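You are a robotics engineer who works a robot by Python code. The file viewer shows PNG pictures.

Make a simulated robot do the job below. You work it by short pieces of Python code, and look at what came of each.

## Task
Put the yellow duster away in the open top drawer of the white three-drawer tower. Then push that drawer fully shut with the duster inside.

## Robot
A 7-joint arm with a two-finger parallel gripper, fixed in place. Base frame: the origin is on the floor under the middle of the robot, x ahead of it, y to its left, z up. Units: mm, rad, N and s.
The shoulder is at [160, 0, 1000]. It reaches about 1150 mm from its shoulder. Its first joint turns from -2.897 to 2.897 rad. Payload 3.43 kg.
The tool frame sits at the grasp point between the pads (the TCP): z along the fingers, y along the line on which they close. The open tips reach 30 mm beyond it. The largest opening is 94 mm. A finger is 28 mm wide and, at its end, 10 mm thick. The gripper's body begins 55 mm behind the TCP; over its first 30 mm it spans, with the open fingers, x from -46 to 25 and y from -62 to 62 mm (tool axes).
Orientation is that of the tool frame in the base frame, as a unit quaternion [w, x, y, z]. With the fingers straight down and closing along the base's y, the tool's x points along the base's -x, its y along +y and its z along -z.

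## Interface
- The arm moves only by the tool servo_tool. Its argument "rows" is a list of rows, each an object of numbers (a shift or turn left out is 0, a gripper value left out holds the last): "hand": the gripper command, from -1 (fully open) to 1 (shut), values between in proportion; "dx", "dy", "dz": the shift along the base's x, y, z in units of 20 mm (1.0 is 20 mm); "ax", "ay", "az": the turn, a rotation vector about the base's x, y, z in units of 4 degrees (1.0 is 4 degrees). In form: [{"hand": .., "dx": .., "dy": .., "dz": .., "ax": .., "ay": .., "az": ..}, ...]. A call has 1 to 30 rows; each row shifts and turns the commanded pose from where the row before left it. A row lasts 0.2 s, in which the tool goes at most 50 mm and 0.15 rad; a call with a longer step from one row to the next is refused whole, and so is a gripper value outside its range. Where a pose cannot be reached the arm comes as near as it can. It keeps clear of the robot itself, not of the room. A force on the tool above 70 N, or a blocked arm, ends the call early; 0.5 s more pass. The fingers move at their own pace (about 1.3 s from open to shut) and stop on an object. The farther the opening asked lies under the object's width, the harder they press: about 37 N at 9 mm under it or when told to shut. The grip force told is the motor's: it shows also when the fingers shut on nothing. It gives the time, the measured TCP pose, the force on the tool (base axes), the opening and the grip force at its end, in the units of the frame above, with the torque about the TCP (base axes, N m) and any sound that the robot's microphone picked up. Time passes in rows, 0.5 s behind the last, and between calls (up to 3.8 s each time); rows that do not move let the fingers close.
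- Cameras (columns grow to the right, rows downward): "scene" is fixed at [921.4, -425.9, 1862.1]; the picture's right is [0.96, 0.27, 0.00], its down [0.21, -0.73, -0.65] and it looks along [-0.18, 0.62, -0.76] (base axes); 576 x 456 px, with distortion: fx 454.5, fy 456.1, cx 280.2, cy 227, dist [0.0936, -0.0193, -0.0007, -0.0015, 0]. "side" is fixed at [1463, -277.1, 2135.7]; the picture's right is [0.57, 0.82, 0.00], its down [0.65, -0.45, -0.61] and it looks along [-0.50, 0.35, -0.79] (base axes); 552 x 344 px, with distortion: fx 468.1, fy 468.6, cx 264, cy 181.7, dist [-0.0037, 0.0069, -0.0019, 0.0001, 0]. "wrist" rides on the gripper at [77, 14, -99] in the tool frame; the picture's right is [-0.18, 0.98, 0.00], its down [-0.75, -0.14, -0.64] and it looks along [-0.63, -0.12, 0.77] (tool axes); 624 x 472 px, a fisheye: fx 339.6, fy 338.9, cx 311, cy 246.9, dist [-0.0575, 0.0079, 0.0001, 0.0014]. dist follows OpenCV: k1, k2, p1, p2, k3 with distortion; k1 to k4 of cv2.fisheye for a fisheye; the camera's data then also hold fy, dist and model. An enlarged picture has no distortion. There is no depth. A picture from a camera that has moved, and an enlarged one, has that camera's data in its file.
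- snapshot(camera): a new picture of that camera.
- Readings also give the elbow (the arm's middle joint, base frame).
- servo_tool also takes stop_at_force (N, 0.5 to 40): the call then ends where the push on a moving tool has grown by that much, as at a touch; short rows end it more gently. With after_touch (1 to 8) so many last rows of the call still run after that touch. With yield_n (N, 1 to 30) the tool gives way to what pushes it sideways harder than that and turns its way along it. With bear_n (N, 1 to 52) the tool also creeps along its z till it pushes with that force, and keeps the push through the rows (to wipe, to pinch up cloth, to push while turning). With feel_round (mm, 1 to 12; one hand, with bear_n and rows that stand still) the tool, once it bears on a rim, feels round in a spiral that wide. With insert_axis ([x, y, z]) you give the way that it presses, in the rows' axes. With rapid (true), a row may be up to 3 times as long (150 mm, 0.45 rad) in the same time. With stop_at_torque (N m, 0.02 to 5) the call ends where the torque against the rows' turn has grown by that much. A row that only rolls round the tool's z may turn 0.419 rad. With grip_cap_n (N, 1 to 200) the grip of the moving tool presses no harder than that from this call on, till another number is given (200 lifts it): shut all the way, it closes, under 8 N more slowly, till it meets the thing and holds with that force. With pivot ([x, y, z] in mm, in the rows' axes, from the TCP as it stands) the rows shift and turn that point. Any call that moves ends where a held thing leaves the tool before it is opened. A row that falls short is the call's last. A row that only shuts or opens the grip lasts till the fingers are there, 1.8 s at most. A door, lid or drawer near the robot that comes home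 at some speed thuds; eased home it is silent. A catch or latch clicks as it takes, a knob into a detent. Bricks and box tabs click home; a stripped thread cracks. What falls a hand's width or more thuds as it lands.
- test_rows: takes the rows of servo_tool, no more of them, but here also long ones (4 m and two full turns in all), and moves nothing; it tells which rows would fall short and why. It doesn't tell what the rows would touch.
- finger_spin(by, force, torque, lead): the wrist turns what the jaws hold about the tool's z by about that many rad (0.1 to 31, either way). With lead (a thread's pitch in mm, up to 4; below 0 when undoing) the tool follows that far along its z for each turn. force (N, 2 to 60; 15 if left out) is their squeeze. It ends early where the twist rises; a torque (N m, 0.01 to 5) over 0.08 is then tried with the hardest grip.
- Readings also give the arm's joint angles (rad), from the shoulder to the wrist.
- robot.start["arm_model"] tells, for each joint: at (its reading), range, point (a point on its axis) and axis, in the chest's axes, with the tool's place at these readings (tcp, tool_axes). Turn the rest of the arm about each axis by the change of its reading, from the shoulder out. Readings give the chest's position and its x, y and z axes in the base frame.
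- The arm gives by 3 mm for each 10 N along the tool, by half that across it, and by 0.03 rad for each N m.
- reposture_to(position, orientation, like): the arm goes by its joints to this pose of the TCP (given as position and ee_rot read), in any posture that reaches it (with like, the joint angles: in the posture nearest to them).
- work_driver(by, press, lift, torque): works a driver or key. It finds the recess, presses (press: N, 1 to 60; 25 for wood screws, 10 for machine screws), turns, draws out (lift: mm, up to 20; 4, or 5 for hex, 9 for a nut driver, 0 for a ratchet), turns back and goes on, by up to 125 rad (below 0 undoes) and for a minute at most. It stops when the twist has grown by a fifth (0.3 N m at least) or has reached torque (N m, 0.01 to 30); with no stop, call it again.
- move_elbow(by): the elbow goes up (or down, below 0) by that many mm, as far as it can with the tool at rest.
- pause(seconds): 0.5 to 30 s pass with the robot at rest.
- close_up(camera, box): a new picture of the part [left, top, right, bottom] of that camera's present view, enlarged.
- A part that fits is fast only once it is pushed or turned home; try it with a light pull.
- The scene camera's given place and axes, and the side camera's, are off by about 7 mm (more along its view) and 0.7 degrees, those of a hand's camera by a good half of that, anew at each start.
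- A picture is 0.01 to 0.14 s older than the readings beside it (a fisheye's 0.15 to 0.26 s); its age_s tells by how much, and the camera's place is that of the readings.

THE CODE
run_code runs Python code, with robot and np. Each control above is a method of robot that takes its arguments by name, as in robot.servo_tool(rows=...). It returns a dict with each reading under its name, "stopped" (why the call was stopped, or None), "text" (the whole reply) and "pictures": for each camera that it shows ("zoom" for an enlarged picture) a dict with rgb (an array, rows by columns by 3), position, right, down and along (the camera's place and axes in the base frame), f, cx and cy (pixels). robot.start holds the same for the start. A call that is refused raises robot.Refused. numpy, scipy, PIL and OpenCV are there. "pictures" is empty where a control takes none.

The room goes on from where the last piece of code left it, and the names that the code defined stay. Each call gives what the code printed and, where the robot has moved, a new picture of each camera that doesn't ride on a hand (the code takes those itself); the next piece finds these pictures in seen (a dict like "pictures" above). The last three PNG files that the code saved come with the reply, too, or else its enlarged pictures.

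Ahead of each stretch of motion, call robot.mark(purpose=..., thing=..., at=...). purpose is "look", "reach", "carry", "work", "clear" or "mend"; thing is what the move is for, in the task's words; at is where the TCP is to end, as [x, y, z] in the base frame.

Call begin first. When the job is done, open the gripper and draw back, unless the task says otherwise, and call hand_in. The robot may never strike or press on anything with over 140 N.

Request:
begin()

```text
The code runs in /workdir/runs/start0.
clock: 0.0
position: [533.8, 59.1, 1339.4]
ee_rot: [0.0, 0.0, 1.0, 0.0]
wrist_force: [0.4, 0.2, 0.4]
ft_torque: [0.0, -0.01, 0.0]
finger_gap: 94.1
grasp_force: 0.1
joint angles: [-0.054, -0.213, 0.08, 1.766, 0.017, 1.588, 0.133]
elbow: [96.9, 2.0, 1494.5]
chest position: [160.6, -0.4, 999.3]
chest axes: [[1.0, 0.0, -0.0004], [0.0, 1.0, 0.0], [0.0004, 0.0, 1.0]]
at 0 s; pictures: scene, side
```

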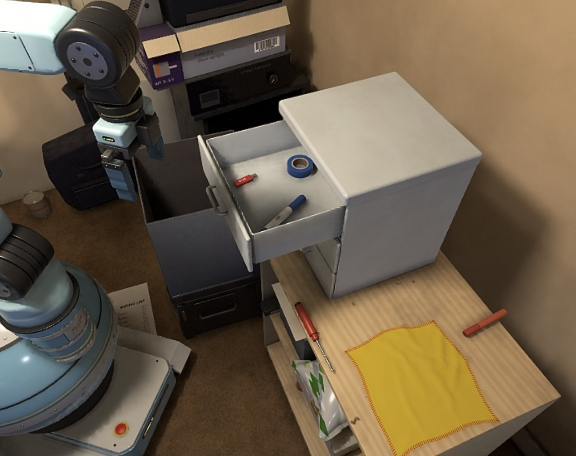

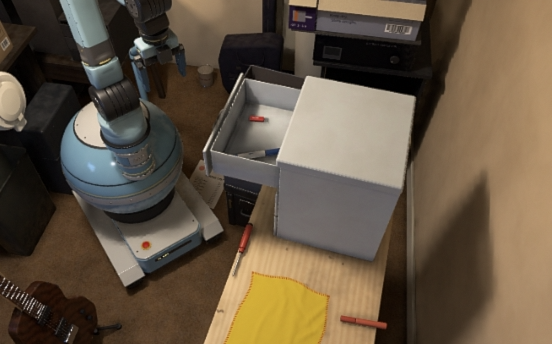

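```python
import numpy as np, cv2, pprint
from PIL import Image
s=robot.start
for k,v in s.items():
    if k=='pictures':
        for c,p in v.items():
            print(c,{a:(b if a!='rgb' else b.shape) for a,b in p.items()})
    else: print(k,v)
r=robot.close_up(camera='scene',box=[180,60,500,310])
print(r['text'])
print({a:(b if a!='rgb' else b.shape) for a,b in r['pictures']['zoom'].items()})
Z1=r['pictures']['zoom']
r=robot.close_up(camera='scene',box=[290,270,570,456]);Z2=r['pictures']['zoom']
r=robot.close_up(camera='side',box=[180,50,440,280]);Z3=r['pictures']['zoom']
```

```text
stopped None
text clock: 0.0
position: [533.8, 59.1, 1339.4]
ee_rot: [0.0, 0.0, 1.0, 0.0]
wrist_force: [0.4, 0.2, 0.4]
ft_torque: [0.0, -0.01, 0.0]
finger_gap: 94.1
grasp_force: 0.1
joint angles: [-0.054, -0.213, 0.08, 1.766, 0.017, 1.588, 0.133]
elbow: [96.9, 2.0, 1494.5]
chest position: [160.6, -0.4, 999.3]
chest axes: [[1.0, 0.0, -0.0004], [0.0, 1.0, 0.0], [0.0004, 0.0, 1.0]]
clock 0.0
position [533.8, 59.1, 1339.4]
ee_rot [0.0, 0.0, 1.0, 0.0]
wrist_force [0.4, 0.2, 0.4]
ft_torque [0.0, -0.01, 0.0]
finger_gap 94.1
grasp_force 0.1
joint angles [-0.054, -0.213, 0.08, 1.766, 0.017, 1.588, 0.133]
elbow [96.9, 2.0, 1494.5]
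chest position [160.6, -0.4, 999.3]
chest axes [[1.0, 0.0, -0.0004], [0.0, 1.0, 0.0], [0.0004, 0.0, 1.0]]
scene {'position': array([ 921.4, -425.9, 1862.1]), 'right': array([0.9617, 0.2741, 0.    ]), 'down': array([ 0.2092, -0.7337, -0.6464]), 'along': array([-0.1772,  0.6217, -0.763 ]), 'f': 454.5, 'cx': 280.2, 'cy': 227.0, 'fy': 456.1, 'dist': array([ 0.0936, -0.0193, -0.0007, -0.0015,  0.    ]), 'model': 'radial', 'age_s': 0.086, 'rgb': (456, 576, 3)}
wrist {'position': array([ 455.4,   73.7, 1440.4]), 'right': array([ 1.829e-01,  9.831e-01, -8.000e-04]), 'down': array([ 0.755 , -0.14  ,  0.6405]), 'along': array([ 0.6296, -0.1177, -0.7679]), 'f': 339.6, 'cx': 311.0, 'cy': 246.9, 'fy': 338.9, 'dist': array([-0.0575,  0.0079,  0.0001,  0.0014]), 'model': 'fisheye', 'age_s': 0.188, 'rgb': (472, 624, 3)}
side {'position': array([1463. , -277.1, 2135.7]), 'right': array([0.5687, 0.8225, 0.    ]), 'down': array([ 0.653 , -0.4515, -0.608 ]), 'along': array([-0.5001,  0.3458, -0.7939]), 'f': 468.1, 'cx': 264.0, 'cy': 181.7, 'fy': 468.6, 'dist': array([-0.0037,  0.0069, -0.0019,  0.0001,  0.    ]), 'model': 'radial', 'age_s': 0.071, 'rgb': (344, 552, 3)}
arm_model {'at': [-0.05393, -0.21345, 0.07959, 1.76575, 0.01693, 1.5886, 0.13195], 'range': [[-2.86234, 2.86234], [-1.46608, 2.05949], [-2.56563, 2.56563], [0.03491, 2.56563], [-2.86234, 2.86234], [-2.00713, 2.00713], [-3.00197, 3.00197]], 'point': [[-0.3, 0.0, -158.5], [-0.4, 0.0, 1.5], [-32.1, -1.7, 147.6], [-64.5, -0.1, 497.4], [74.8, 19.1, 542.9], [372.5, 58.6, 548.4], [372.6, 58.6, 478.4]], 'axis': [[0.0004, 0.0, -1.0], [-0.0538, 0.9986, 0.0], [-0.212, -0.0114, 0.9772], [-0.1312, 0.9912, -0.0169], [0.9912, 0.1315, 0.0183], [-0.1315, 0.9913, 0.0], [0.0004, 0.0001, -1.0]], 'slides': [False, False, False, False, False, False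, False], 'tcp': [372.6, 58.6, 343.4], 'tool_axes': [[-1.0, 0.0, -0.0004], [0.0, 1.0, 0.0001], [0.0004, 0.0001, -1.0]]}
1.83 times; it has an f, cx and cy of its own
{'position': array([ 921.4, -425.9, 1862.1]), 'right': array([0.9617, 0.2741, 0.    ]), 'down': array([ 0.2092, -0.7337, -0.6464]), 'along': array([-0.1772,  0.6217, -0.763 ]), 'f': 830.1, 'cx': 181.8, 'cy': 301.8, 'age_s': 0.086, 'rgb': (454, 576, 3)}
at 0 s; pictures: 002_zoom.png, 003_zoom.png, 004_zoom.png
```

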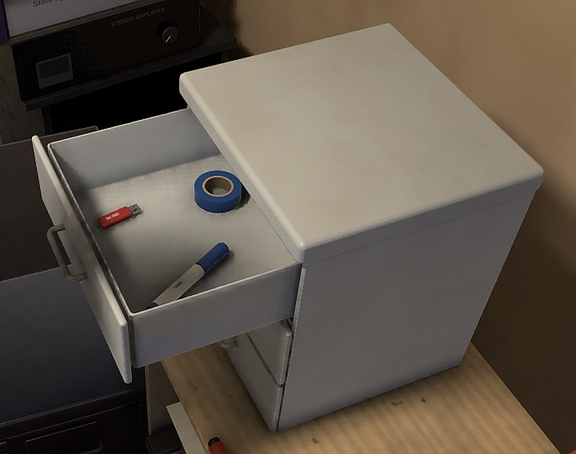

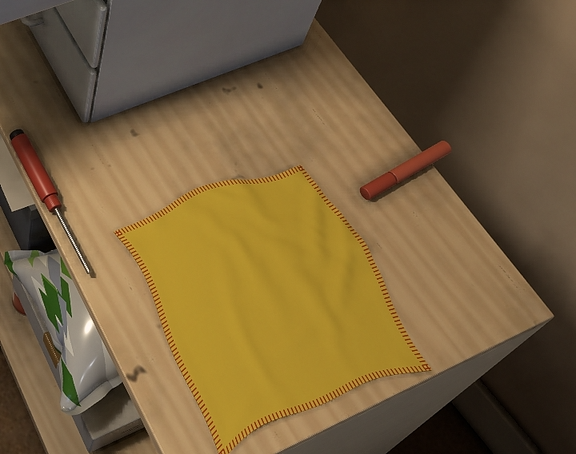

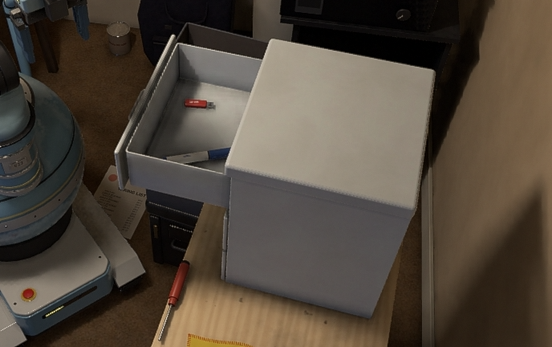

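```python
def ray(p,u,v):
    m=p.get('model')
    fy=p.get('fy',p['f'])
    K=np.array([[p['f'],0,p['cx']],[0,fy,p['cy']],[0,0,1.]])
    pt=np.array([[[u,v]]],float)
    if m=='fisheye': x,y=cv2.fisheye.undistortPoints(pt,K,np.array(p['dist']))[0,0]
    elif m=='radial': x,y=cv2.undistortPoints(pt,K,np.array(p['dist']))[0,0]
    else: x,y=(u-p['cx'])/p['f'],(v-p['cy'])/fy
    d=x*np.array(p['right'])+y*np.array(p['down'])+np.array(p['along'])
    return np.array(p['position'],float),d/np.linalg.norm(d)
def tri(*obs):
    A=np.zeros((3,3));b=np.zeros(3);rs=[]
    for p,u,v in obs:
        o,d=ray(p,u,v);M=np.eye(3)-np.outer(d,d);A+=M;b+=M@o;rs.append((o,M))
    X=np.linalg.solve(A,b)
    return X.round(1),[round(float(np.linalg.norm(M@(X-o))),1) for o,M in rs]
def onz(p,u,v,z):
    o,d=ray(p,u,v);return (o+d*(z-o[2])/d[2]).round(1)
def proj(p,X):
    X=np.atleast_2d(np.array(X,float))-np.array(p['position'])
    c=np.stack([X@p['right'],X@p['down'],X@p['along']],1)
    fy=p.get('fy',p['f']);K=np.array([[p['f'],0,p['cx']],[0,fy,p['cy']],[0,0,1.]])
    m=p.get('model')
    if m=='fisheye': return cv2.fisheye.projectPoints(c[None],np.zeros(3),np.zeros(3),K,np.array(p['dist']))[0][0]
    return cv2.projectPoints(c,np.zeros(3),np.zeros(3),K,np.array(p['dist']) if m=='radial' else np.zeros(5))[0][:,0]
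def save(p,name,k=1):
    im=Image.fromarray(p['rgb'] if isinstance(p,dict) else p)
    if k!=1: im=im.resize((int(im.width*k),int(im.height*k)),Image.LANCZOS)
    im.save(name)
def zoom(cam,box): return robot.close_up(camera=cam,box=box)['pictures']['zoom']
W0=robot.start['pictures']['wrist'];S0=robot.start['pictures']['scene'];D0=robot.start['pictures']['side']
save(W0,'w0.png',2)
Z4=zoom('side',[200,210,410,344]);save(Z4,'z4.png',2)
save(Z3,'z3.png',2)
```

```text
at 0 s; pictures: w0.png, z4.png, z3.png
```

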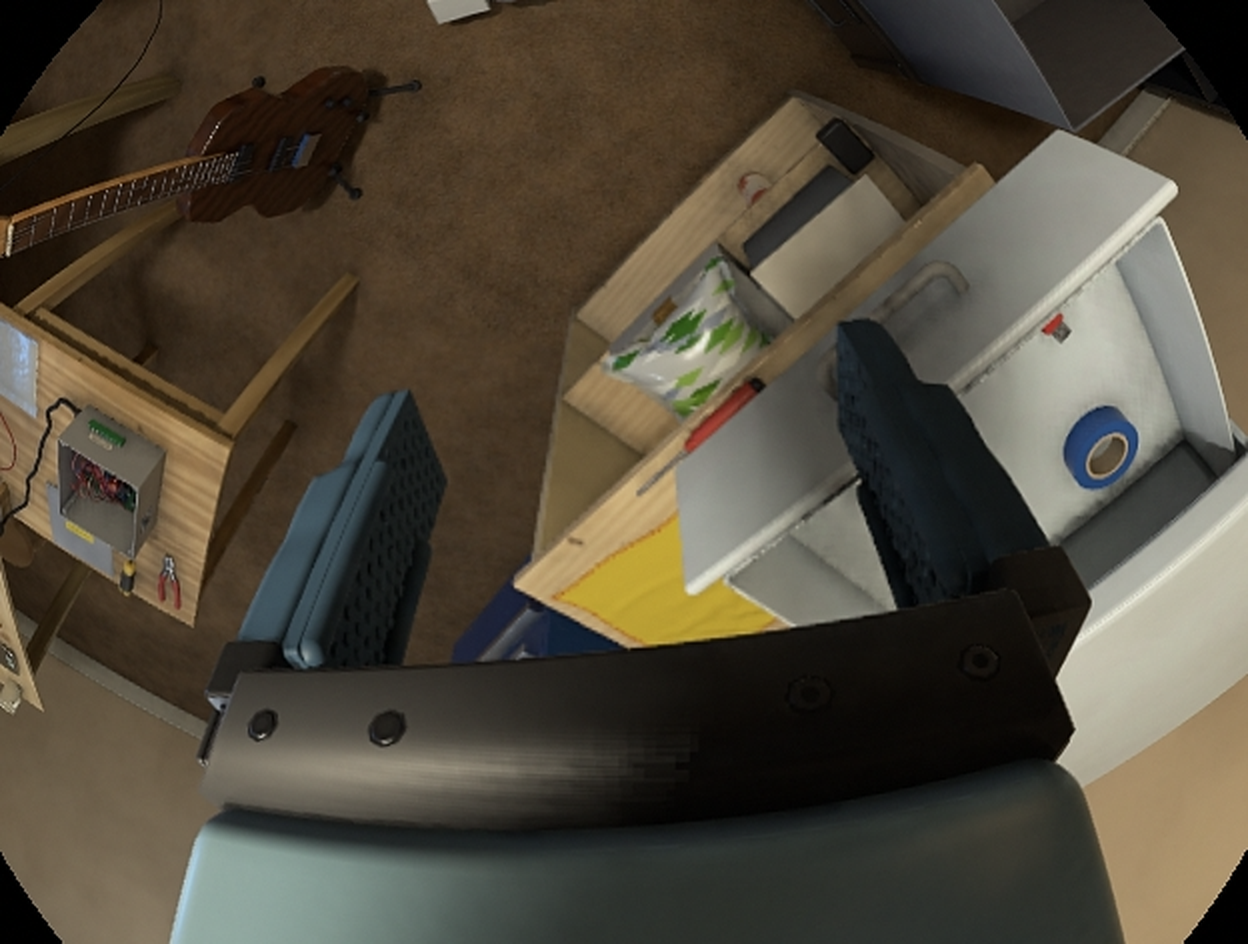

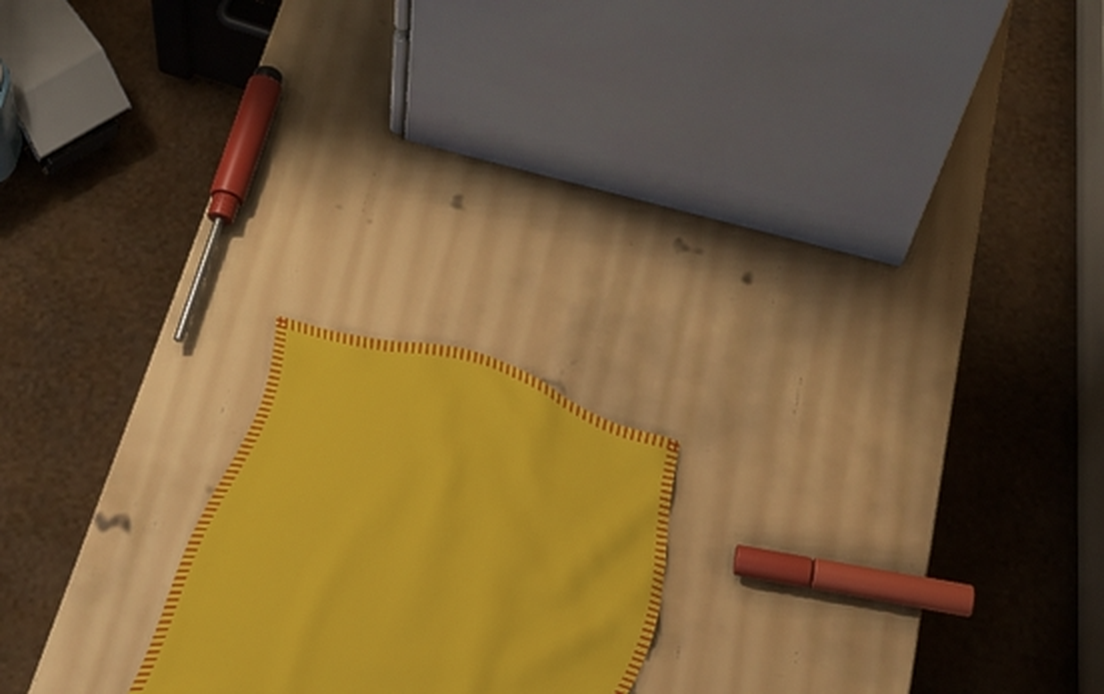

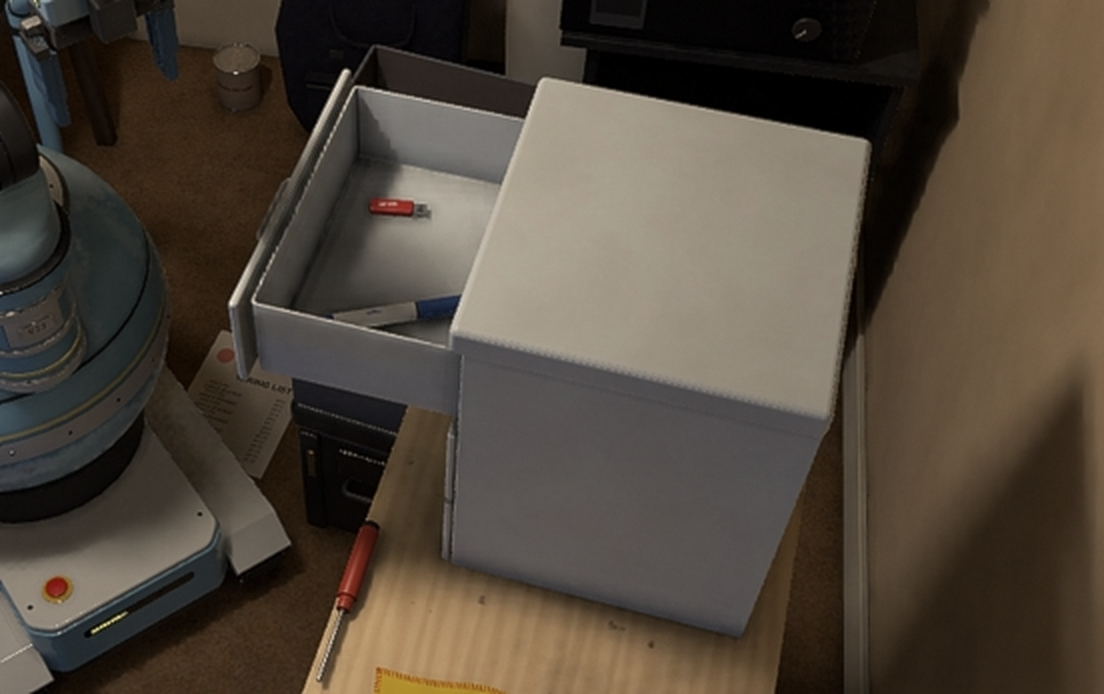

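```python
save(Z1,'z1.png',2);save(Z2,'z2.png',2)
Z5=zoom('scene',[185,110,365,280]);save(Z5,'z5.png',2);print(Z5['rgb'].shape)
```

```text
(454, 576, 3)
at 0 s; pictures: z1.png, z2.png, z5.png
```

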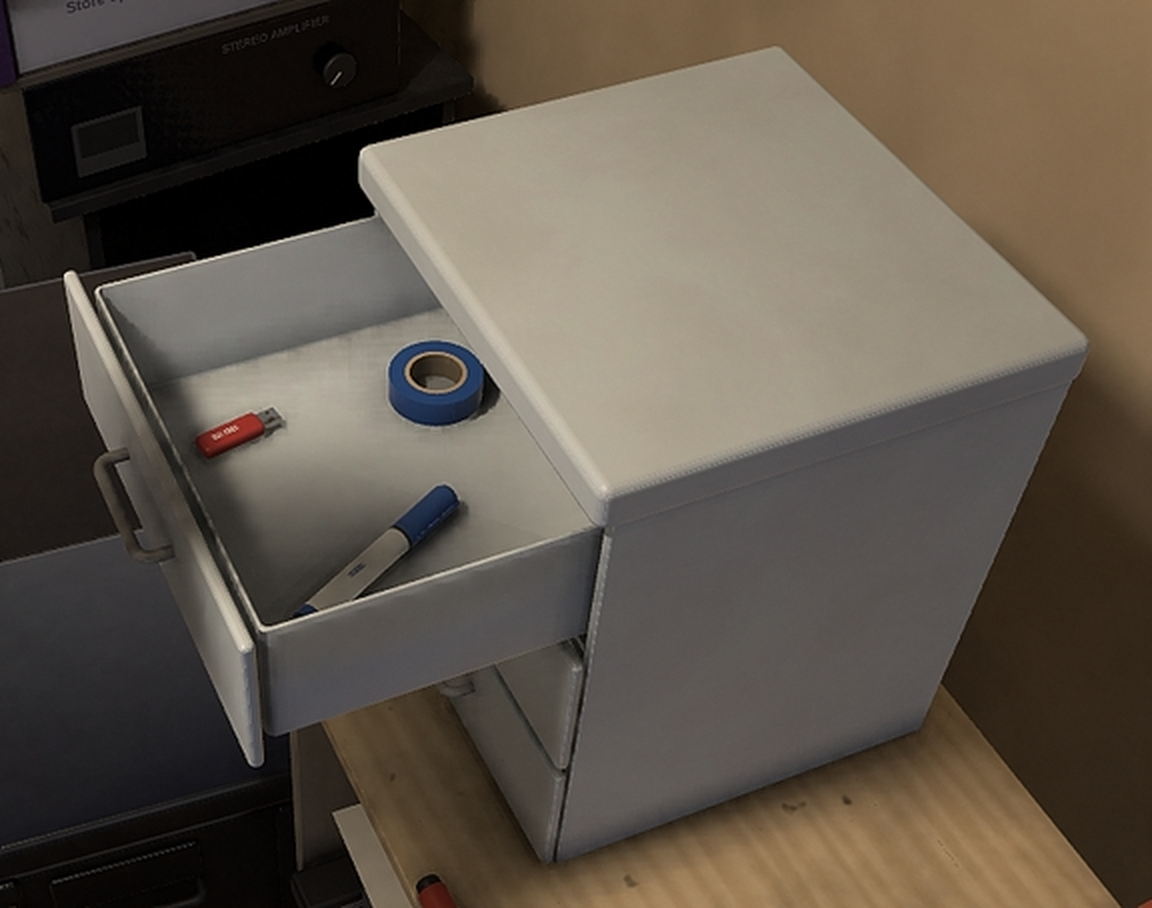

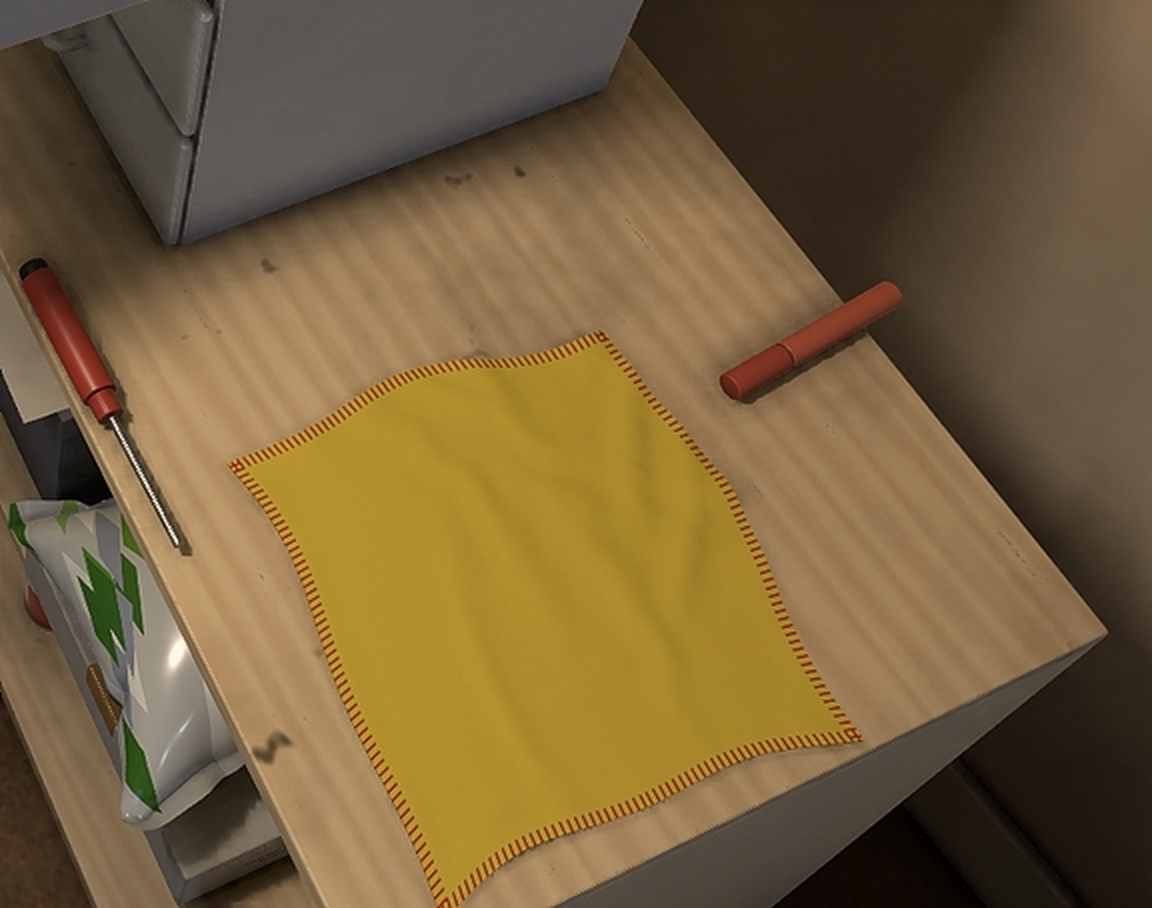

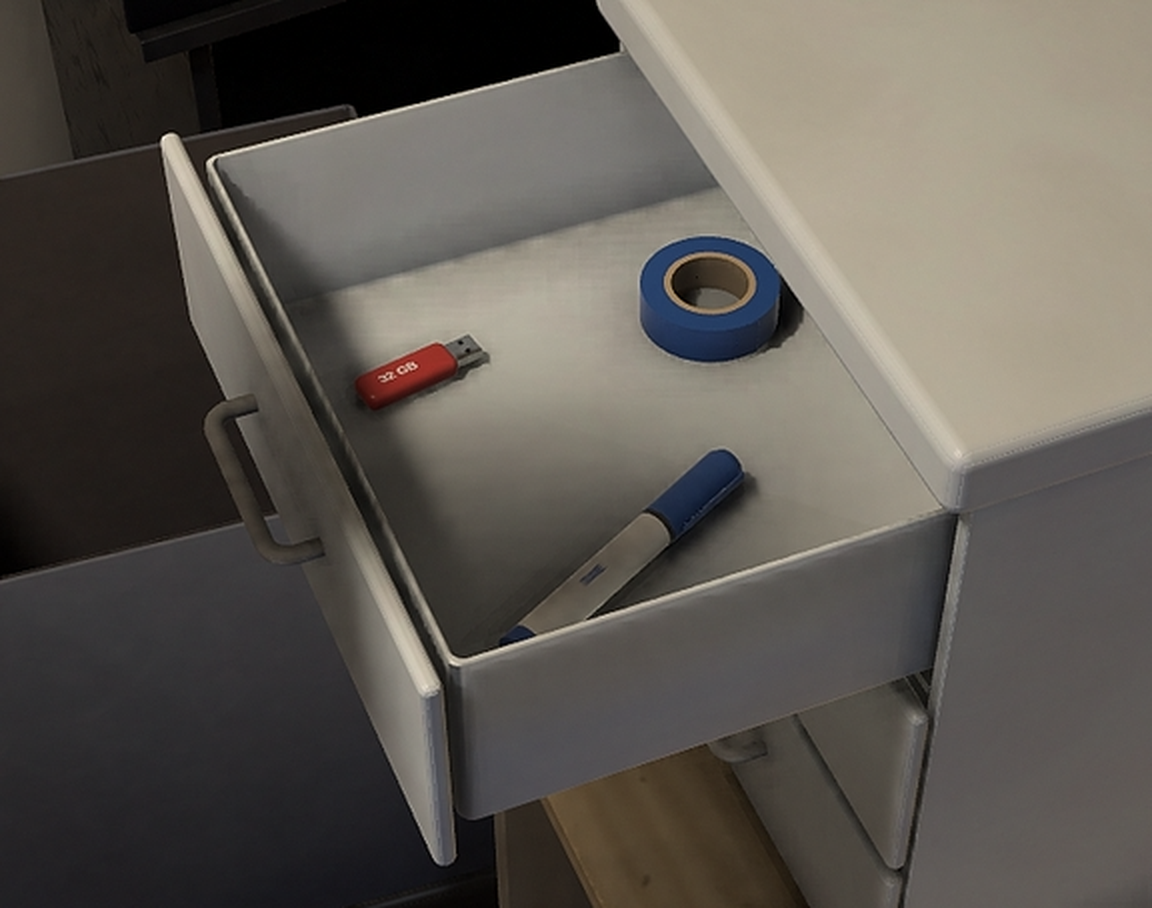

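```python
def h(p,u,v,k=2): return (p,(u+.5)/k-.5,(v+.5)/k-.5)
P={
'top_front_near':[h(Z1,605,490),h(Z3,454,331)],
'top_front_far':[h(Z1,363,150),h(Z3,542,79)],
'top_back_far':[h(Z1,779,46),h(Z3,868,141)],
'top_back_near':[h(Z1,1087,342),h(Z3,829,417)],
'bot_front_near':[h(Z1,556,862),h(Z3,453,562)],
'bot_back_near':[h(Z1,921,729),h(Z3,742,636)],
'front_top_near':[h(Z5,432,690),h(Z3,234,304),h(W0,692,590)],
'front_top_far':[h(Z5,169,137),h(Z3,346,71),h(W0,1174,188)],
'front_bot_near':[h(Z5,445,863),h(Z3,245,377),h(W0,677,466)],
'box_near':[h(Z5,457,662),h(Z3,254,300),h(W0,727,579)],
'box_far':[h(Z5,211,161),h(Z3,356,88),h(W0,1161,221)],
'box_floor_far':[h(Z5,283,303),h(Z3,359,154)],
'usb':[h(Z5,478,349),h(Z3,428,210),h(W0,1063,335)],
'tape':[h(Z5,710,282),h(W0,1107,455)],
'd1':[h(Z2,229,465),h(Z4,277,317)],
'd2':[h(Z2,603,330),h(Z4,680,441)],
'd4':[h(Z2,443,910),h(W0,553,597)],
'knot':[h(Z2,271,745),h(Z4,113,522),h(W0,576,541)],
'knot2':[h(Z2,519,172),h(Z4,747,278)],
'knot3':[h(Z2,267,265),h(Z4,458,202)],
'sd_tip':[h(Z2,178,546),h(Z4,178,339),h(W0,639,492)],
'hfar':[h(Z5,250,404),h(W0,962,287)],
}
for k,v in P.items(): print(k,*tri(*v))
```

```text
top_front_near [ 877.9  167.1 1263.9] [0.3, 0.3]
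top_front_far [ 682.   408.2 1270.1] [2.5, 2.5]
top_back_far [ 912.4  599.5 1267.1] [2.3, 2.3]
top_back_near [1111.1  356.  1260. ] [1.0, 1.0]
bot_front_near [884.1 171.3 906.7] [0.3, 0.3]
bot_back_near [1111.1  353.8  903.6] [1.8, 1.8]
front_top_near [ 715.4   58.8 1211.1] [6.7, 7.1, 3.6]
front_top_far [ 518.1  300.8 1218.6] [8.5, 5.5, 4.0]
front_bot_near [ 714.6   58.2 1108.6] [7.0, 6.4, 3.3]
box_near [ 717.3   77.4 1205.4] [7.4, 7.4, 3.7]
box_far [ 536.5  300.4 1210.7] [8.0, 5.3, 3.7]
box_floor_far [ 586.6  263.6 1179.7] [2.6, 2.6]
usb [ 644.9  312.4 1122.1] [8.4, 6.0, 3.7]
tape [ 741.3  376.9 1126.4] [1.6, 1.6]
d1 [935.8  44.7 905.4] [0.3, 0.3]
d2 [1120.8  183.   903. ] [0.6, 0.6]
d4 [1075.4 -131.6  869.5] [0.5, 0.5]
knot [979.  -83.  876.5] [5.1, 7.4, 4.6]
knot2 [1066.2  277.4  901.7] [0.7, 0.7]
knot3 [933.9 171.7 903.5] [0.1, 0.1]
sd_tip [912.6   1.5 885.6] [6.3, 7.7, 5.1]
hfar [ 587.9  217.  1160.5] [1.9, 1.9]
at 0 s; pictures: none, as the robot has not moved
```

```python
Z6=zoom('scene',[80,110,190,210]);Z7=zoom('side',[115,20,215,105])
def mark(p,pts,name,k=2,labels=None):
    im=cv2.resize(p['rgb'],None,fx=k,fy=k,interpolation=cv2.INTER_CUBIC)
    for i,(u,v) in enumerate(proj(p,pts)):
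        c=(int(round((u+.5)*k-.5)),int(round((v+.5)*k-.5)))
        cv2.circle(im,c,3,(255,0,255),-1)
        cv2.putText(im,str(labels[i] if labels else i),(c[0]+4,c[1]-4),0,0.45,(0,255,0),1)
    Image.fromarray(im).save(name)
t=np.array(robot.start['position'])
pts=[t+[0,47,-30],t+[0,-47,-30],t+[14,47,-30],t+[14,-47,-30],t+[-14,47,-30],t+[-14,-47,-30],W0['position']]
mark(Z6,pts,'a.png');mark(Z7,pts,'b.png');mark(W0,pts[:6],'c.png')
```

```text
at 0 s; pictures: a.png, b.png, c.png
```

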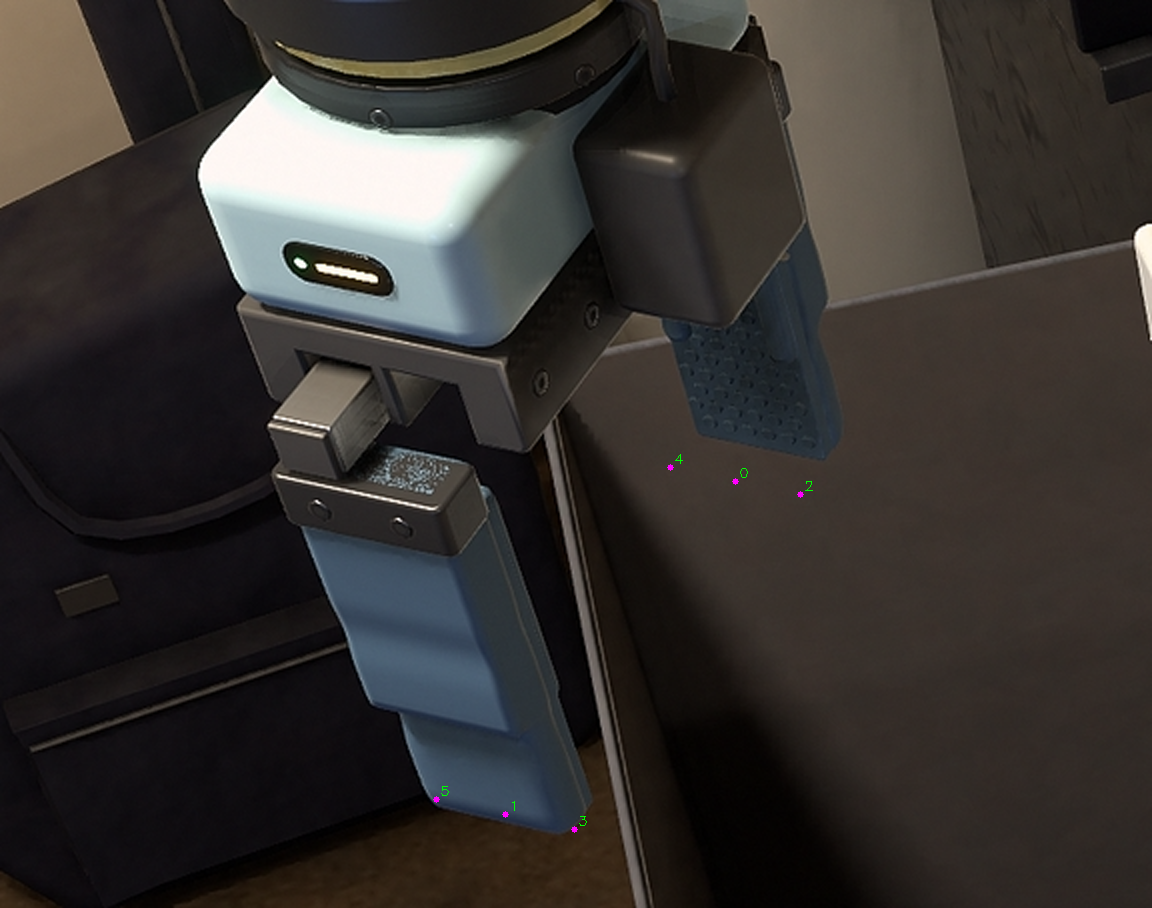

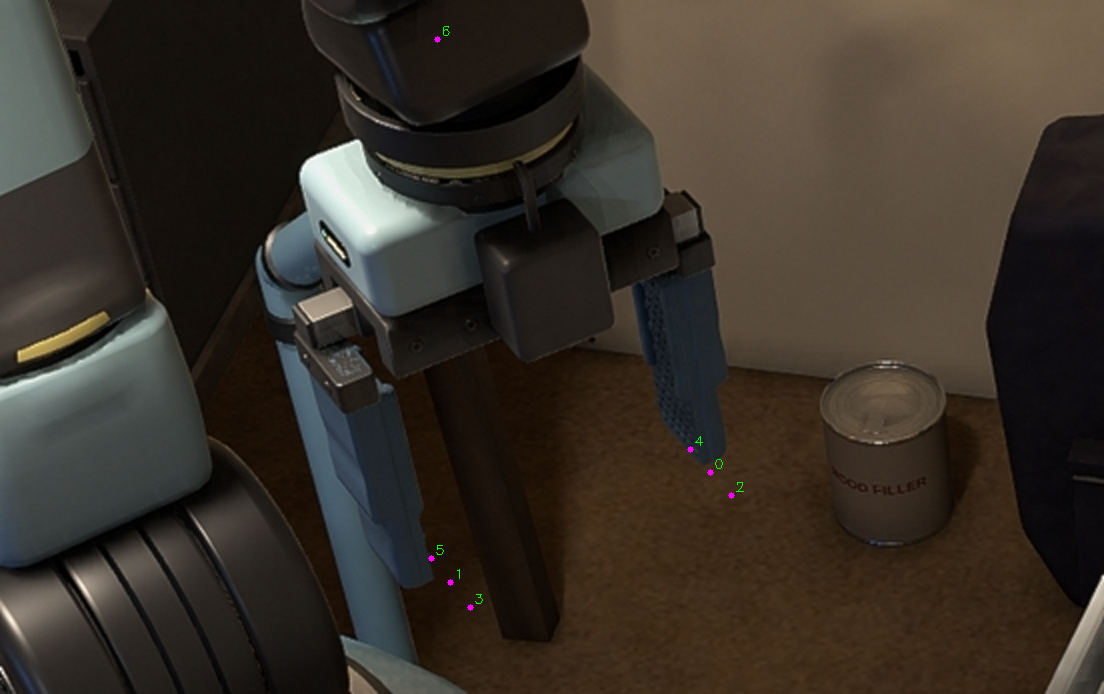

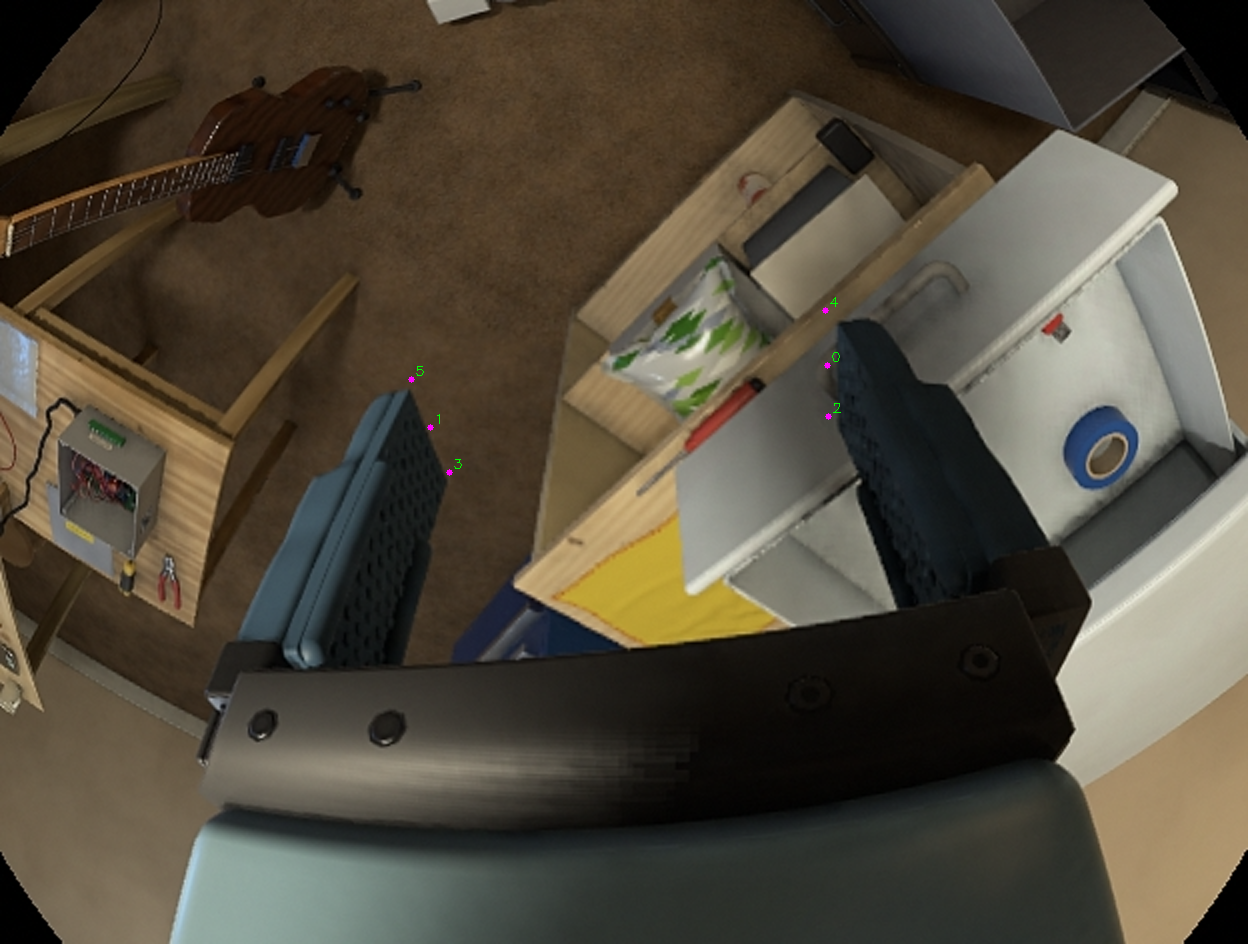

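```python
from scipy.optimize import least_squares
from scipy.spatial.transform import Rotation as Rot
def camname(p):
    if p.get('model')=='fisheye': return 'wrist'
    pos=np.array(p['position'])
    if np.linalg.norm(pos-S0['position'])<1: return 'scene'
    if np.linalg.norm(pos-D0['position'])<1: return 'side'
    return 'wrist'
def corr(p,c):
    q=dict(p);B=np.stack([p['right'],p['down'],p['along']],1)
    B2=B@Rot.from_rotvec(c[3:]).as_matrix()
    q['position']=np.array(p['position'])+B@c[:3];q['right'],q['down'],q['along']=B2.T
    return q
P.pop('box_floor_far',None)
CP=[(t+[-14,47,-30],h(Z6,698,437)),(t+[14,47,-30],h(Z6,823,461)),(t+[14,-47,-30],h(Z6,592,804)),
    (t+[-14,47,-30],h(Z7,660,419)),(t+[14,47,-30],h(Z7,705,466)),(t+[14,-47,-30],h(Z7,433,579)),
    (t+[-14,-47,-30],h(W0,409,390)),(t+[14,-47,-30],h(W0,446,483)),(t+[-14,47,-30],h(W0,838,321)),(t+[14,47,-30],h(W0,838,425))]
planes=[['top_front_near','top_front_far','top_back_far','top_back_near'],['bot_front_near','bot_back_near','knot','knot2','knot3','d1','d2','d4'],['front_top_near','front_top_far'],['box_near','box_far']]
def BA(P,CP,planes):
    names=list(P);X0=np.array([tri(*P[n])[0] for n in names])
    cams=['scene','side','wrist']
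    def res(x):
        C={c:x[6*i:6*i+6] for i,c in enumerate(cams)};X=x[18:].reshape(-1,3);r=[]
        for c in cams:
            k=.55 if c=='wrist' else 1
            r+=list(C[c][:3]/(np.array([4,4,6])*k))+list(C[c][3:]/(0.007*k))
        def rr(Xw,o,sig):
            q=corr(o[0],C[camname(o[0])]);oo,d=ray(q,o[1],o[2]);v=Xw-oo;e=v-d*(v@d)
            return [e@q['right']/sig,e@q['down']/sig,e@q['along']/sig]
        for n,Xw in zip(names,X):
            for o in P[n]: r+=rr(Xw,o,1.2)
        for Xw,o in CP: r+=rr(Xw,o,1.5)
        for pl in planes:
            z=np.array([X[names.index(n),2] for n in pl]);r+=list((z-z.mean())/1.0)
        return np.array(r)
    s=least_squares(res,np.r_[np.zeros(18),X0.ravel()],x_scale='jac',loss='soft_l1')
    C={c:s.x[6*i:6*i+6] for i,c in enumerate(cams)}
    return C,dict(zip(names,s.x[18:].reshape(-1,3))),s
C,X,s=BA(P,CP,planes)
np.set_printoptions(suppress=True,precision=3,linewidth=150)
print(C,s.cost)
def cc(p): return corr(p,C[camname(p)])
for n in X: print(n,X[n].round(1),tri(*[(cc(o[0]),o[1],o[2]) for o in P[n]])[1])
```

```text
{'scene': array([-1.523,  1.216,  1.29 , -0.004, -0.003, -0.005]), 'side': array([ 0.597, -0.406,  2.315, -0.007,  0.007, -0.001]), 'wrist': array([-0.68 , -2.545,  2.58 ,  0.   , -0.002, -0.001])} 11.414731276833027
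top_front_near [ 873.3  181.9 1239.9] [1.1, 1.1]
top_front_far [ 668.7  433.8 1240.2] [0.1, 0.1]
top_back_far [ 906.7  628.7 1240.1] [0.0, 0.0]
top_back_near [1112.   373.3 1239.7] [0.6, 0.6]
bot_front_near [879.4 189.6 865.4] [0.0, 0.0]
bot_back_near [1113.5  376.7  865.5] [0.9, 0.9]
front_top_near [ 717.    60.  1202.8] [0.3, 0.4, 0.1]
front_top_far [ 515.9  308.6 1203.6] [0.3, 0.3, 0.1]
front_bot_near [ 716.3   59.8 1098.1] [0.3, 1.3, 1.4]
box_near [ 718.9   78.8 1196.6] [0.9, 0.8, 0.3]
box_far [ 535.1  307.3 1196.8] [0.4, 0.7, 0.7]
usb [ 645.4  318.  1108.7] [0.6, 1.1, 0.6]
tape [ 737.1  370.8 1124.7] [0.3, 0.3]
d1 [933.3  58.4 865.5] [0.0, 0.0]
d2 [1123.9  200.3  865.6] [0.3, 0.3]
d4 [1074.4 -134.2  865.5] [0.1, 0.1]
knot [982.9 -82.5 865.4] [0.8, 0.8, 0.3]
knot2 [1067.6  296.8  865.3] [0.0, 0.0]
knot3 [931.4 188.7 865.3] [0.5, 0.5]
sd_tip [916.2   2.6 873.4] [0.4, 0.5, 0.7]
hfar [ 585.2  212.5 1158.2] [0.3, 0.3]
at 0 s; pictures: none, as the robot has not moved
```

```python
AM=robot.start['arm_model'];CH=np.array(robot.start['chest position']);CA=np.array(robot.start['chest axes']).T
q0=np.array(AM['at']);PT=np.array(AM['point']);AX=np.array(AM['axis']);AX/=np.linalg.norm(AX,axis=1)[:,None];RG=np.array(AM['range'])
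def fk(q):
    R=np.eye(3);t=np.zeros(3);pts=[]
    for i in range(7):
        pts.append(R@PT[i]+t)
        Ri=Rot.from_rotvec(AX[i]*(q[i]-q0[i])).as_matrix()
        t=R@(PT[i]-Ri@PT[i])+t;R=R@Ri
    tcp=R@np.array(AM['tcp'])+t
    return CA@tcp+CH,CA@R@np.array(AM['tool_axes']).T,np.array(pts)@CA.T+CH
print(fk(q0))
ang=np.radians(39.05);EI=np.array([np.cos(ang),np.sin(ang),0]);EL=np.array([-np.sin(ang),np.cos(ang),0]);EZ=np.array([0,0,1.])
def D(i,l,z): return EI*i+EL*l+EZ*z
def toD(x): x=np.array(x);return np.array([x@EI,x@EL,x[2]]).round(1)
for n in X: print(n,toD(X[n]))
c2=cc(Z2)
dc=[onz(c2,*h(Z2,u,v)[1:],866) for u,v in [(229,465),(603,330),(861,740),(443,910)]]
print(dc,[toD(d) for d in dc],np.mean(dc,0))
print('sd',onz(c2,*h(Z2,33,265)[1:],878),'marker',onz(c2,*h(Z2,730,388)[1:],874),onz(c2,*h(Z2,895,293)[1:],874),'table corner',onz(c2,*h(Z2,1107,632)[1:],865))
R0=np.diag([-1.,1,-1])
def Rt(yaw,lean=0,roll=0):
    return Rot.from_euler('z',yaw,degrees=True).as_matrix()@Rot.from_euler('y',-lean,degrees=True).as_matrix()@Rot.from_euler('x',roll,degrees=True).as_matrix()@R0
print(Rt(39,15))
for q4 in [0.035,0.1,0.2,0.3,.5,.8,2.56]:
    q=q0.copy();q[3]=q4;p=fk(q)[2];print(q4,np.linalg.norm(p[5]-p[1]))
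def line_rows(p0,Ra,p1,Rb,n,hand=None):
    d=(np.array(p1)-p0)/n/20;w=Rot.from_matrix(Rb@Ra.T).as_rotvec(degrees=True)/n/4
    r=dict(dx=d[0],dy=d[1],dz=d[2],ax=w[0],ay=w[1],az=w[2]);r={k:float(v) for k,v in r.items()}
    if hand is not None:r['hand']=hand
    return [dict(r) for _ in range(n)]
for lean in (0,12):
    Rg=Rt(37,lean)
    rows=line_rows(t,R0,[900,-60,1250],Rg,1)+line_rows(np.array([900,-60,1250]),Rg,[1098,32,895],Rg,1)
    print(robot.test_rows(rows=rows))
```

```text
(array([ 533.337,   58.2  , 1342.551]), array([[-1.,  0.,  0.],
       [ 0.,  1.,  0.],
       [ 0.,  0., -1.]]), array([[ 160.237,   -0.4  ,  840.8  ],
       [ 160.201,   -0.4  , 1000.8  ],
       [ 128.559,   -2.1  , 1146.913],
       [  96.299,   -0.5  , 1496.726],
       [ 235.617,   18.7  , 1542.17 ],
       [ 533.319,   58.2  , 1547.551],
       [ 533.391,   58.2  , 1477.551]]))
top_front_near [ 792.8 -408.9 1239.9]
top_front_far [ 792.6  -84.4 1240.2]
top_back_far [1100.2  -83.  1240.1]
top_back_near [1098.8 -410.7 1239.7]
bot_front_near [ 802.4 -406.8  865.4]
bot_back_near [1102.  -409.   865.5]
front_top_near [ 594.6 -405.1 1202.8]
front_top_far [ 595.1  -85.4 1203.6]
front_bot_near [ 593.9 -404.8 1098.1]
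box_near [ 607.9 -391.7 1196.6]
box_far [ 609.1  -98.5 1196.8]
usb [ 701.6 -159.7 1108.7]
tape [ 806.1 -176.4 1124.7]
d1 [ 761.6 -542.7  865.5]
d2 [ 999.  -552.5  865.6]
d4 [ 749.8 -781.1  865.5]
knot [ 711.4 -683.4  865.4]
knot2 [1016.1 -442.   865.3]
knot3 [ 842.2 -440.2  865.3]
sd_tip [ 713.2 -575.1  873.4]
hfar [ 588.3 -203.7 1158.2]
[array([933.5,  58.3, 866. ]), array([1124.5,  200.2,  866. ]), array([1265.1,    2.6,  866. ]), array([1074.2, -134.4,  866. ])] [array([ 761.7, -542.8,  866. ]), array([ 999.4, -553. ,  866. ]), array([ 984.1, -795. ,  866. ]), array([ 749.5, -781.1,  866. ])] [1099.325   31.675  866.   ]
sd [799.6 142.8 878. ] marker [1193.7  178.   874. ] [1283.6  266.9  874. ] table corner [1388.4   95.3  865. ]
[[-0.751 -0.629  0.201]
 [-0.608  0.777  0.163]
 [-0.259  0.    -0.966]]
0.035 941.3276959153677
0.1 943.0868517568165
0.2 943.8548810964476
0.3 942.2721231215005
0.5 932.076168202141
0.8 899.4434548015371
2.56 355.8113335744371
{'stopped': None, 'text': 'every row is in reach', 'every row is in reach': '', 'pictures': {}}
{'stopped': None, 'text': 'every row is in reach', 'every row is in reach': '', 'pictures': {}}
at 0 s; pictures: scene, side
```

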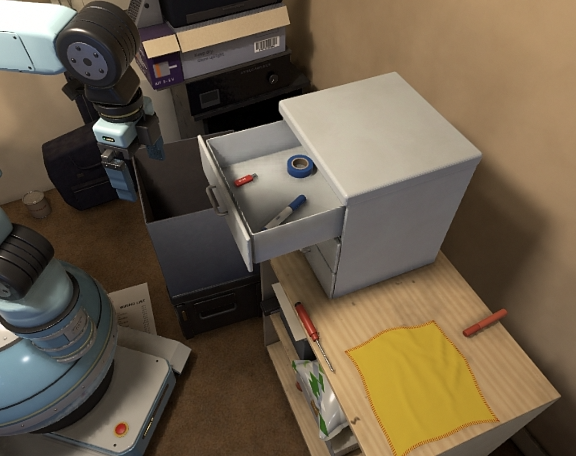

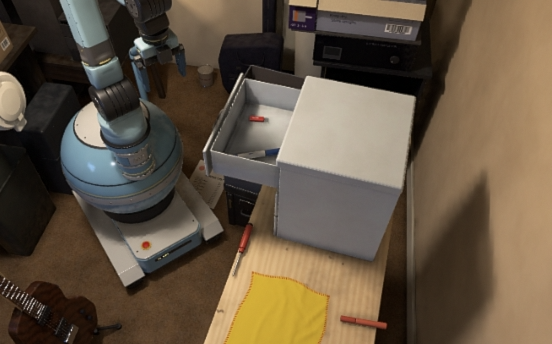

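```python
BOX=[(np.array([588,-407,1095]),np.array([800,-83,1205])),(np.array([790,-411,865]),np.array([1102,-83,1240]))]
MD=np.stack([EI,EL,EZ])
def dist(pts):
    p=pts@MD.T
    return min(np.linalg.norm(np.maximum(0,np.maximum(a-p,p-b)),axis=1).min() for a,b in BOX)
def clear(q):
    tcp,R,p=fk(q);s=np.linspace(0,1,25)[:,None]
    seg=lambda a,b:a+(b-a)*s
    return [round(dist(seg(a,b))) for a,b in [(p[1],p[2]),(p[2],p[3]),(p[3],p[4]),(p[4],p[5]),(p[5],tcp)]]
def swivel(q):
    p=fk(q)[2];u=p[5]-p[1];u/=np.linalg.norm(u);e=p[3]-p[1];e-=u*(e@u)
    up=EZ-u*u[2];up/=np.linalg.norm(up);rt=np.cross(u,up)
    return np.degrees(np.arctan2(e@rt,e@up))
def ik(pos,R,qi,sw=None):
    def r(q):
        a,b,_=fk(q);o=list(a-pos)+list(300*Rot.from_matrix(b@R.T).as_rotvec())
        if sw is not None:o.append(swivel(q)-sw)
        return np.r_[o,0.01*(q-qi)]
    s=least_squares(r,np.clip(qi,RG[:,0]+1e-3,RG[:,1]-1e-3),bounds=(RG[:,0],RG[:,1]))
    return s.x,np.linalg.norm(s.fun[:6])
print(swivel(q0))
for gp in ([1098,32],[1085,10],[1075,-10]):
  for yaw,lean in ((37,0),(37,10),(37,20),(0,15)):
    for sw in (0,45,75):
        R=Rt(yaw,lean);pos=np.array([*gp,866])-30*R[:,2]
        q,e=ik(pos,R,np.array([0,1.2,0.01*sw,.7,0,1.2,0]),sw)
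        print(gp,yaw,lean,sw,round(e,1),q.round(2),fk(q)[2][3].round(),clear(q))
```

```text
-1.6842484842741392
[1098, 32] 37 0 0 0.0 [-0.04  1.36 -0.    0.23  0.    1.56 -0.61] [ 656.   17. 1064.] [353, 75, 38, 79, 256]
[1098, 32] 37 0 45 0.0 [ 0.04  1.39  0.79  0.23 -0.78  1.59 -0.53] [ 656.    9. 1061.] [360, 80, 54, 100, 256]
[1098, 32] 37 0 75 0.0 [ 0.07  1.44  1.32  0.23 -1.3   1.65 -0.49] [ 657.    7. 1057.] [363, 83, 63, 110, 256]
[1098, 32] 37 10 0 0.0 [-0.01  1.13 -0.    0.72  0.11  1.16 -0.68] [ 629.    4. 1176.] [359, 98, 50, 78, 254]
[1098, 32] 37 10 45 0.0 [ 0.24  1.23  0.84  0.72 -0.73  1.24 -0.38] [ 633.  -84. 1140.] [381, 160, 133, 145, 254]
[1098, 32] 37 10 75 0.0 [ 0.32  1.38  1.36  0.72 -1.24  1.41 -0.27] [ 639. -116. 1084.] [391, 186, 163, 173, 254]
[1098, 32] 37 20 0 0.0 [ 0.02  1.03 -0.    0.94  0.27  0.91 -0.8 ] [ 610.   -9. 1219.] [366, 120, 65, 79, 253]
[1098, 32] 37 20 45 0.0 [ 0.35  1.17  0.87  0.94 -0.69  0.99 -0.36] [ 613. -131. 1168.] [395, 211, 171, 173, 253]
[1098, 32] 37 20 75 0.0 [ 0.45  1.37  1.37  0.94 -1.23  1.19 -0.2 ] [ 620. -176. 1091.] [407, 249, 210, 206, 253]
[1098, 32] 0 15 0 0.0 [-0.04  1.04 -0.    0.91 -0.01  0.93  0.04] [ 611.   16. 1216.] [361, 104, 34, 54, 218]
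[1098, 32] 0 15 45 0.0 [ 0.29  1.17  0.87  0.91 -0.92  1.09  0.42] [ 621. -102. 1168.] [387, 181, 138, 141, 218]
[1098, 32] 0 15 75 0.0 [ 0.38  1.37  1.37  0.91 -1.42  1.32  0.52] [ 630. -145. 1093.] [398, 216, 176, 176, 218]
[1085, 10] 37 0 0 0.0 [-0.01  1.22 -0.    0.52  0.    1.4  -0.63] [ 642.    5. 1133.] [356, 86, 49, 85, 265]
[1085, 10] 37 0 45 0.0 [ 0.17  1.29  0.82  0.52 -0.78  1.48 -0.44] [ 645.  -51. 1110.] [373, 125, 106, 132, 265]
[1085, 10] 37 0 75 0.0 [ 0.23  1.4   1.34  0.52 -1.29  1.6  -0.37] [ 650.  -72. 1075.] [380, 143, 127, 152, 265]
[1085, 10] 37 10 0 0.0 [ 0.02  1.08 -0.    0.81  0.12  1.11 -0.71] [ 620.   -8. 1197.] [363, 111, 63, 84, 263]
[1085, 10] 37 10 45 0.0 [ 0.3   1.2   0.85  0.81 -0.73  1.21 -0.37] [ 623. -111. 1155.] [389, 188, 157, 164, 263]
[1085, 10] 37 10 75 0.0 [ 0.39  1.37  1.37  0.81 -1.25  1.39 -0.25] [ 629. -149. 1090.] [399, 220, 192, 196, 263]
[1085, 10] 37 20 0 0.0 [ 0.04  1.   -0.    1.    0.29  0.88 -0.84] [ 602.  -20. 1234.] [370, 136, 80, 88, 262]
[1085, 10] 37 20 45 0.0 [ 0.4   1.15  0.88  1.   -0.69  0.96 -0.36] [ 602. -153. 1179.] [401, 235, 192, 190, 262]
[1085, 10] 37 20 75 0.0 [ 0.51  1.36  1.38  1.   -1.23  1.18 -0.19] [ 608. -202. 1095.] [414, 277, 232, 222, 262]
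[1085, 10] 0 15 0 0.0 [-0.01  1.   -0.    0.99 -0.    0.89  0.01] [ 603.    5. 1233.] [365, 120, 50, 61, 226]
[1085, 10] 0 15 45 0.0 [ 0.34  1.15  0.88  0.99 -0.93  1.07  0.43] [ 610. -125. 1179.] [394, 207, 159, 159, 226]
[1085, 10] 0 15 75 0.0 [ 0.44  1.36  1.38  0.99 -1.42  1.31  0.54] [ 620. -173. 1097.] [406, 245, 199, 192, 226]
[1075, -10] 37 0 0 0.0 [ 0.01  1.17 -0.    0.63  0.    1.34 -0.66] [ 635.   -5. 1158.] [360, 98, 61, 91, 274]
[1075, -10] 37 0 45 0.0 [ 0.23  1.26  0.83  0.63 -0.79  1.44 -0.42] [ 637.  -79. 1128.] [380, 154, 132, 149, 274]
[1075, -10] 37 0 75 0.0 [ 0.3   1.39  1.35  0.63 -1.29  1.59 -0.33] [ 642. -107. 1081.] [388, 176, 159, 174, 274]
[1075, -10] 37 10 0 0.0 [ 0.04  1.05 -0.    0.87  0.12  1.08 -0.74] [ 614.  -18. 1211.] [367, 123, 76, 92, 272]
[1075, -10] 37 10 45 0.0 [ 0.35  1.18  0.86  0.88 -0.74  1.19 -0.37] [ 614. -131. 1164.] [394, 210, 177, 180, 273]
[1075, -10] 37 10 75 0.0 [ 0.44  1.37  1.37  0.88 -1.25  1.38 -0.24] [ 620. -172. 1093.] [406, 245, 213, 213, 273]
[1075, -10] 37 20 0 0.0 [ 0.07  0.98 -0.    1.05  0.3   0.87 -0.88] [ 596.  -30. 1243.] [373, 149, 94, 100, 272]
[1075, -10] 37 20 45 0.0 [ 0.44  1.14  0.89  1.05 -0.7   0.95 -0.37] [ 593. -170. 1186.] [407, 254, 209, 204, 272]
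[1075, -10] 37 20 75 0.0 [ 0.55  1.36  1.39  1.05 -1.23  1.18 -0.19] [ 598. -221. 1098.] [420, 299, 250, 235, 272]
[1075, -10] 0 15 0 0.0 [ 0.01  0.98 -0.    1.04  0.    0.86 -0.01] [ 597.   -5. 1244.] [369, 134, 65, 70, 236]
[1075, -10] 0 15 45 0.0 [ 0.38  1.13  0.89  1.04 -0.93  1.05  0.43] [ 601. -143. 1187.] [400, 227, 176, 173, 236]
[1075, -10] 0 15 75 0.0 [ 0.49  1.35  1.39  1.04 -1.43  1.3   0.54] [ 610. -194. 1100.] [412, 269, 218, 206, 236]
at 0 s; pictures: none, as the robot has not moved
```

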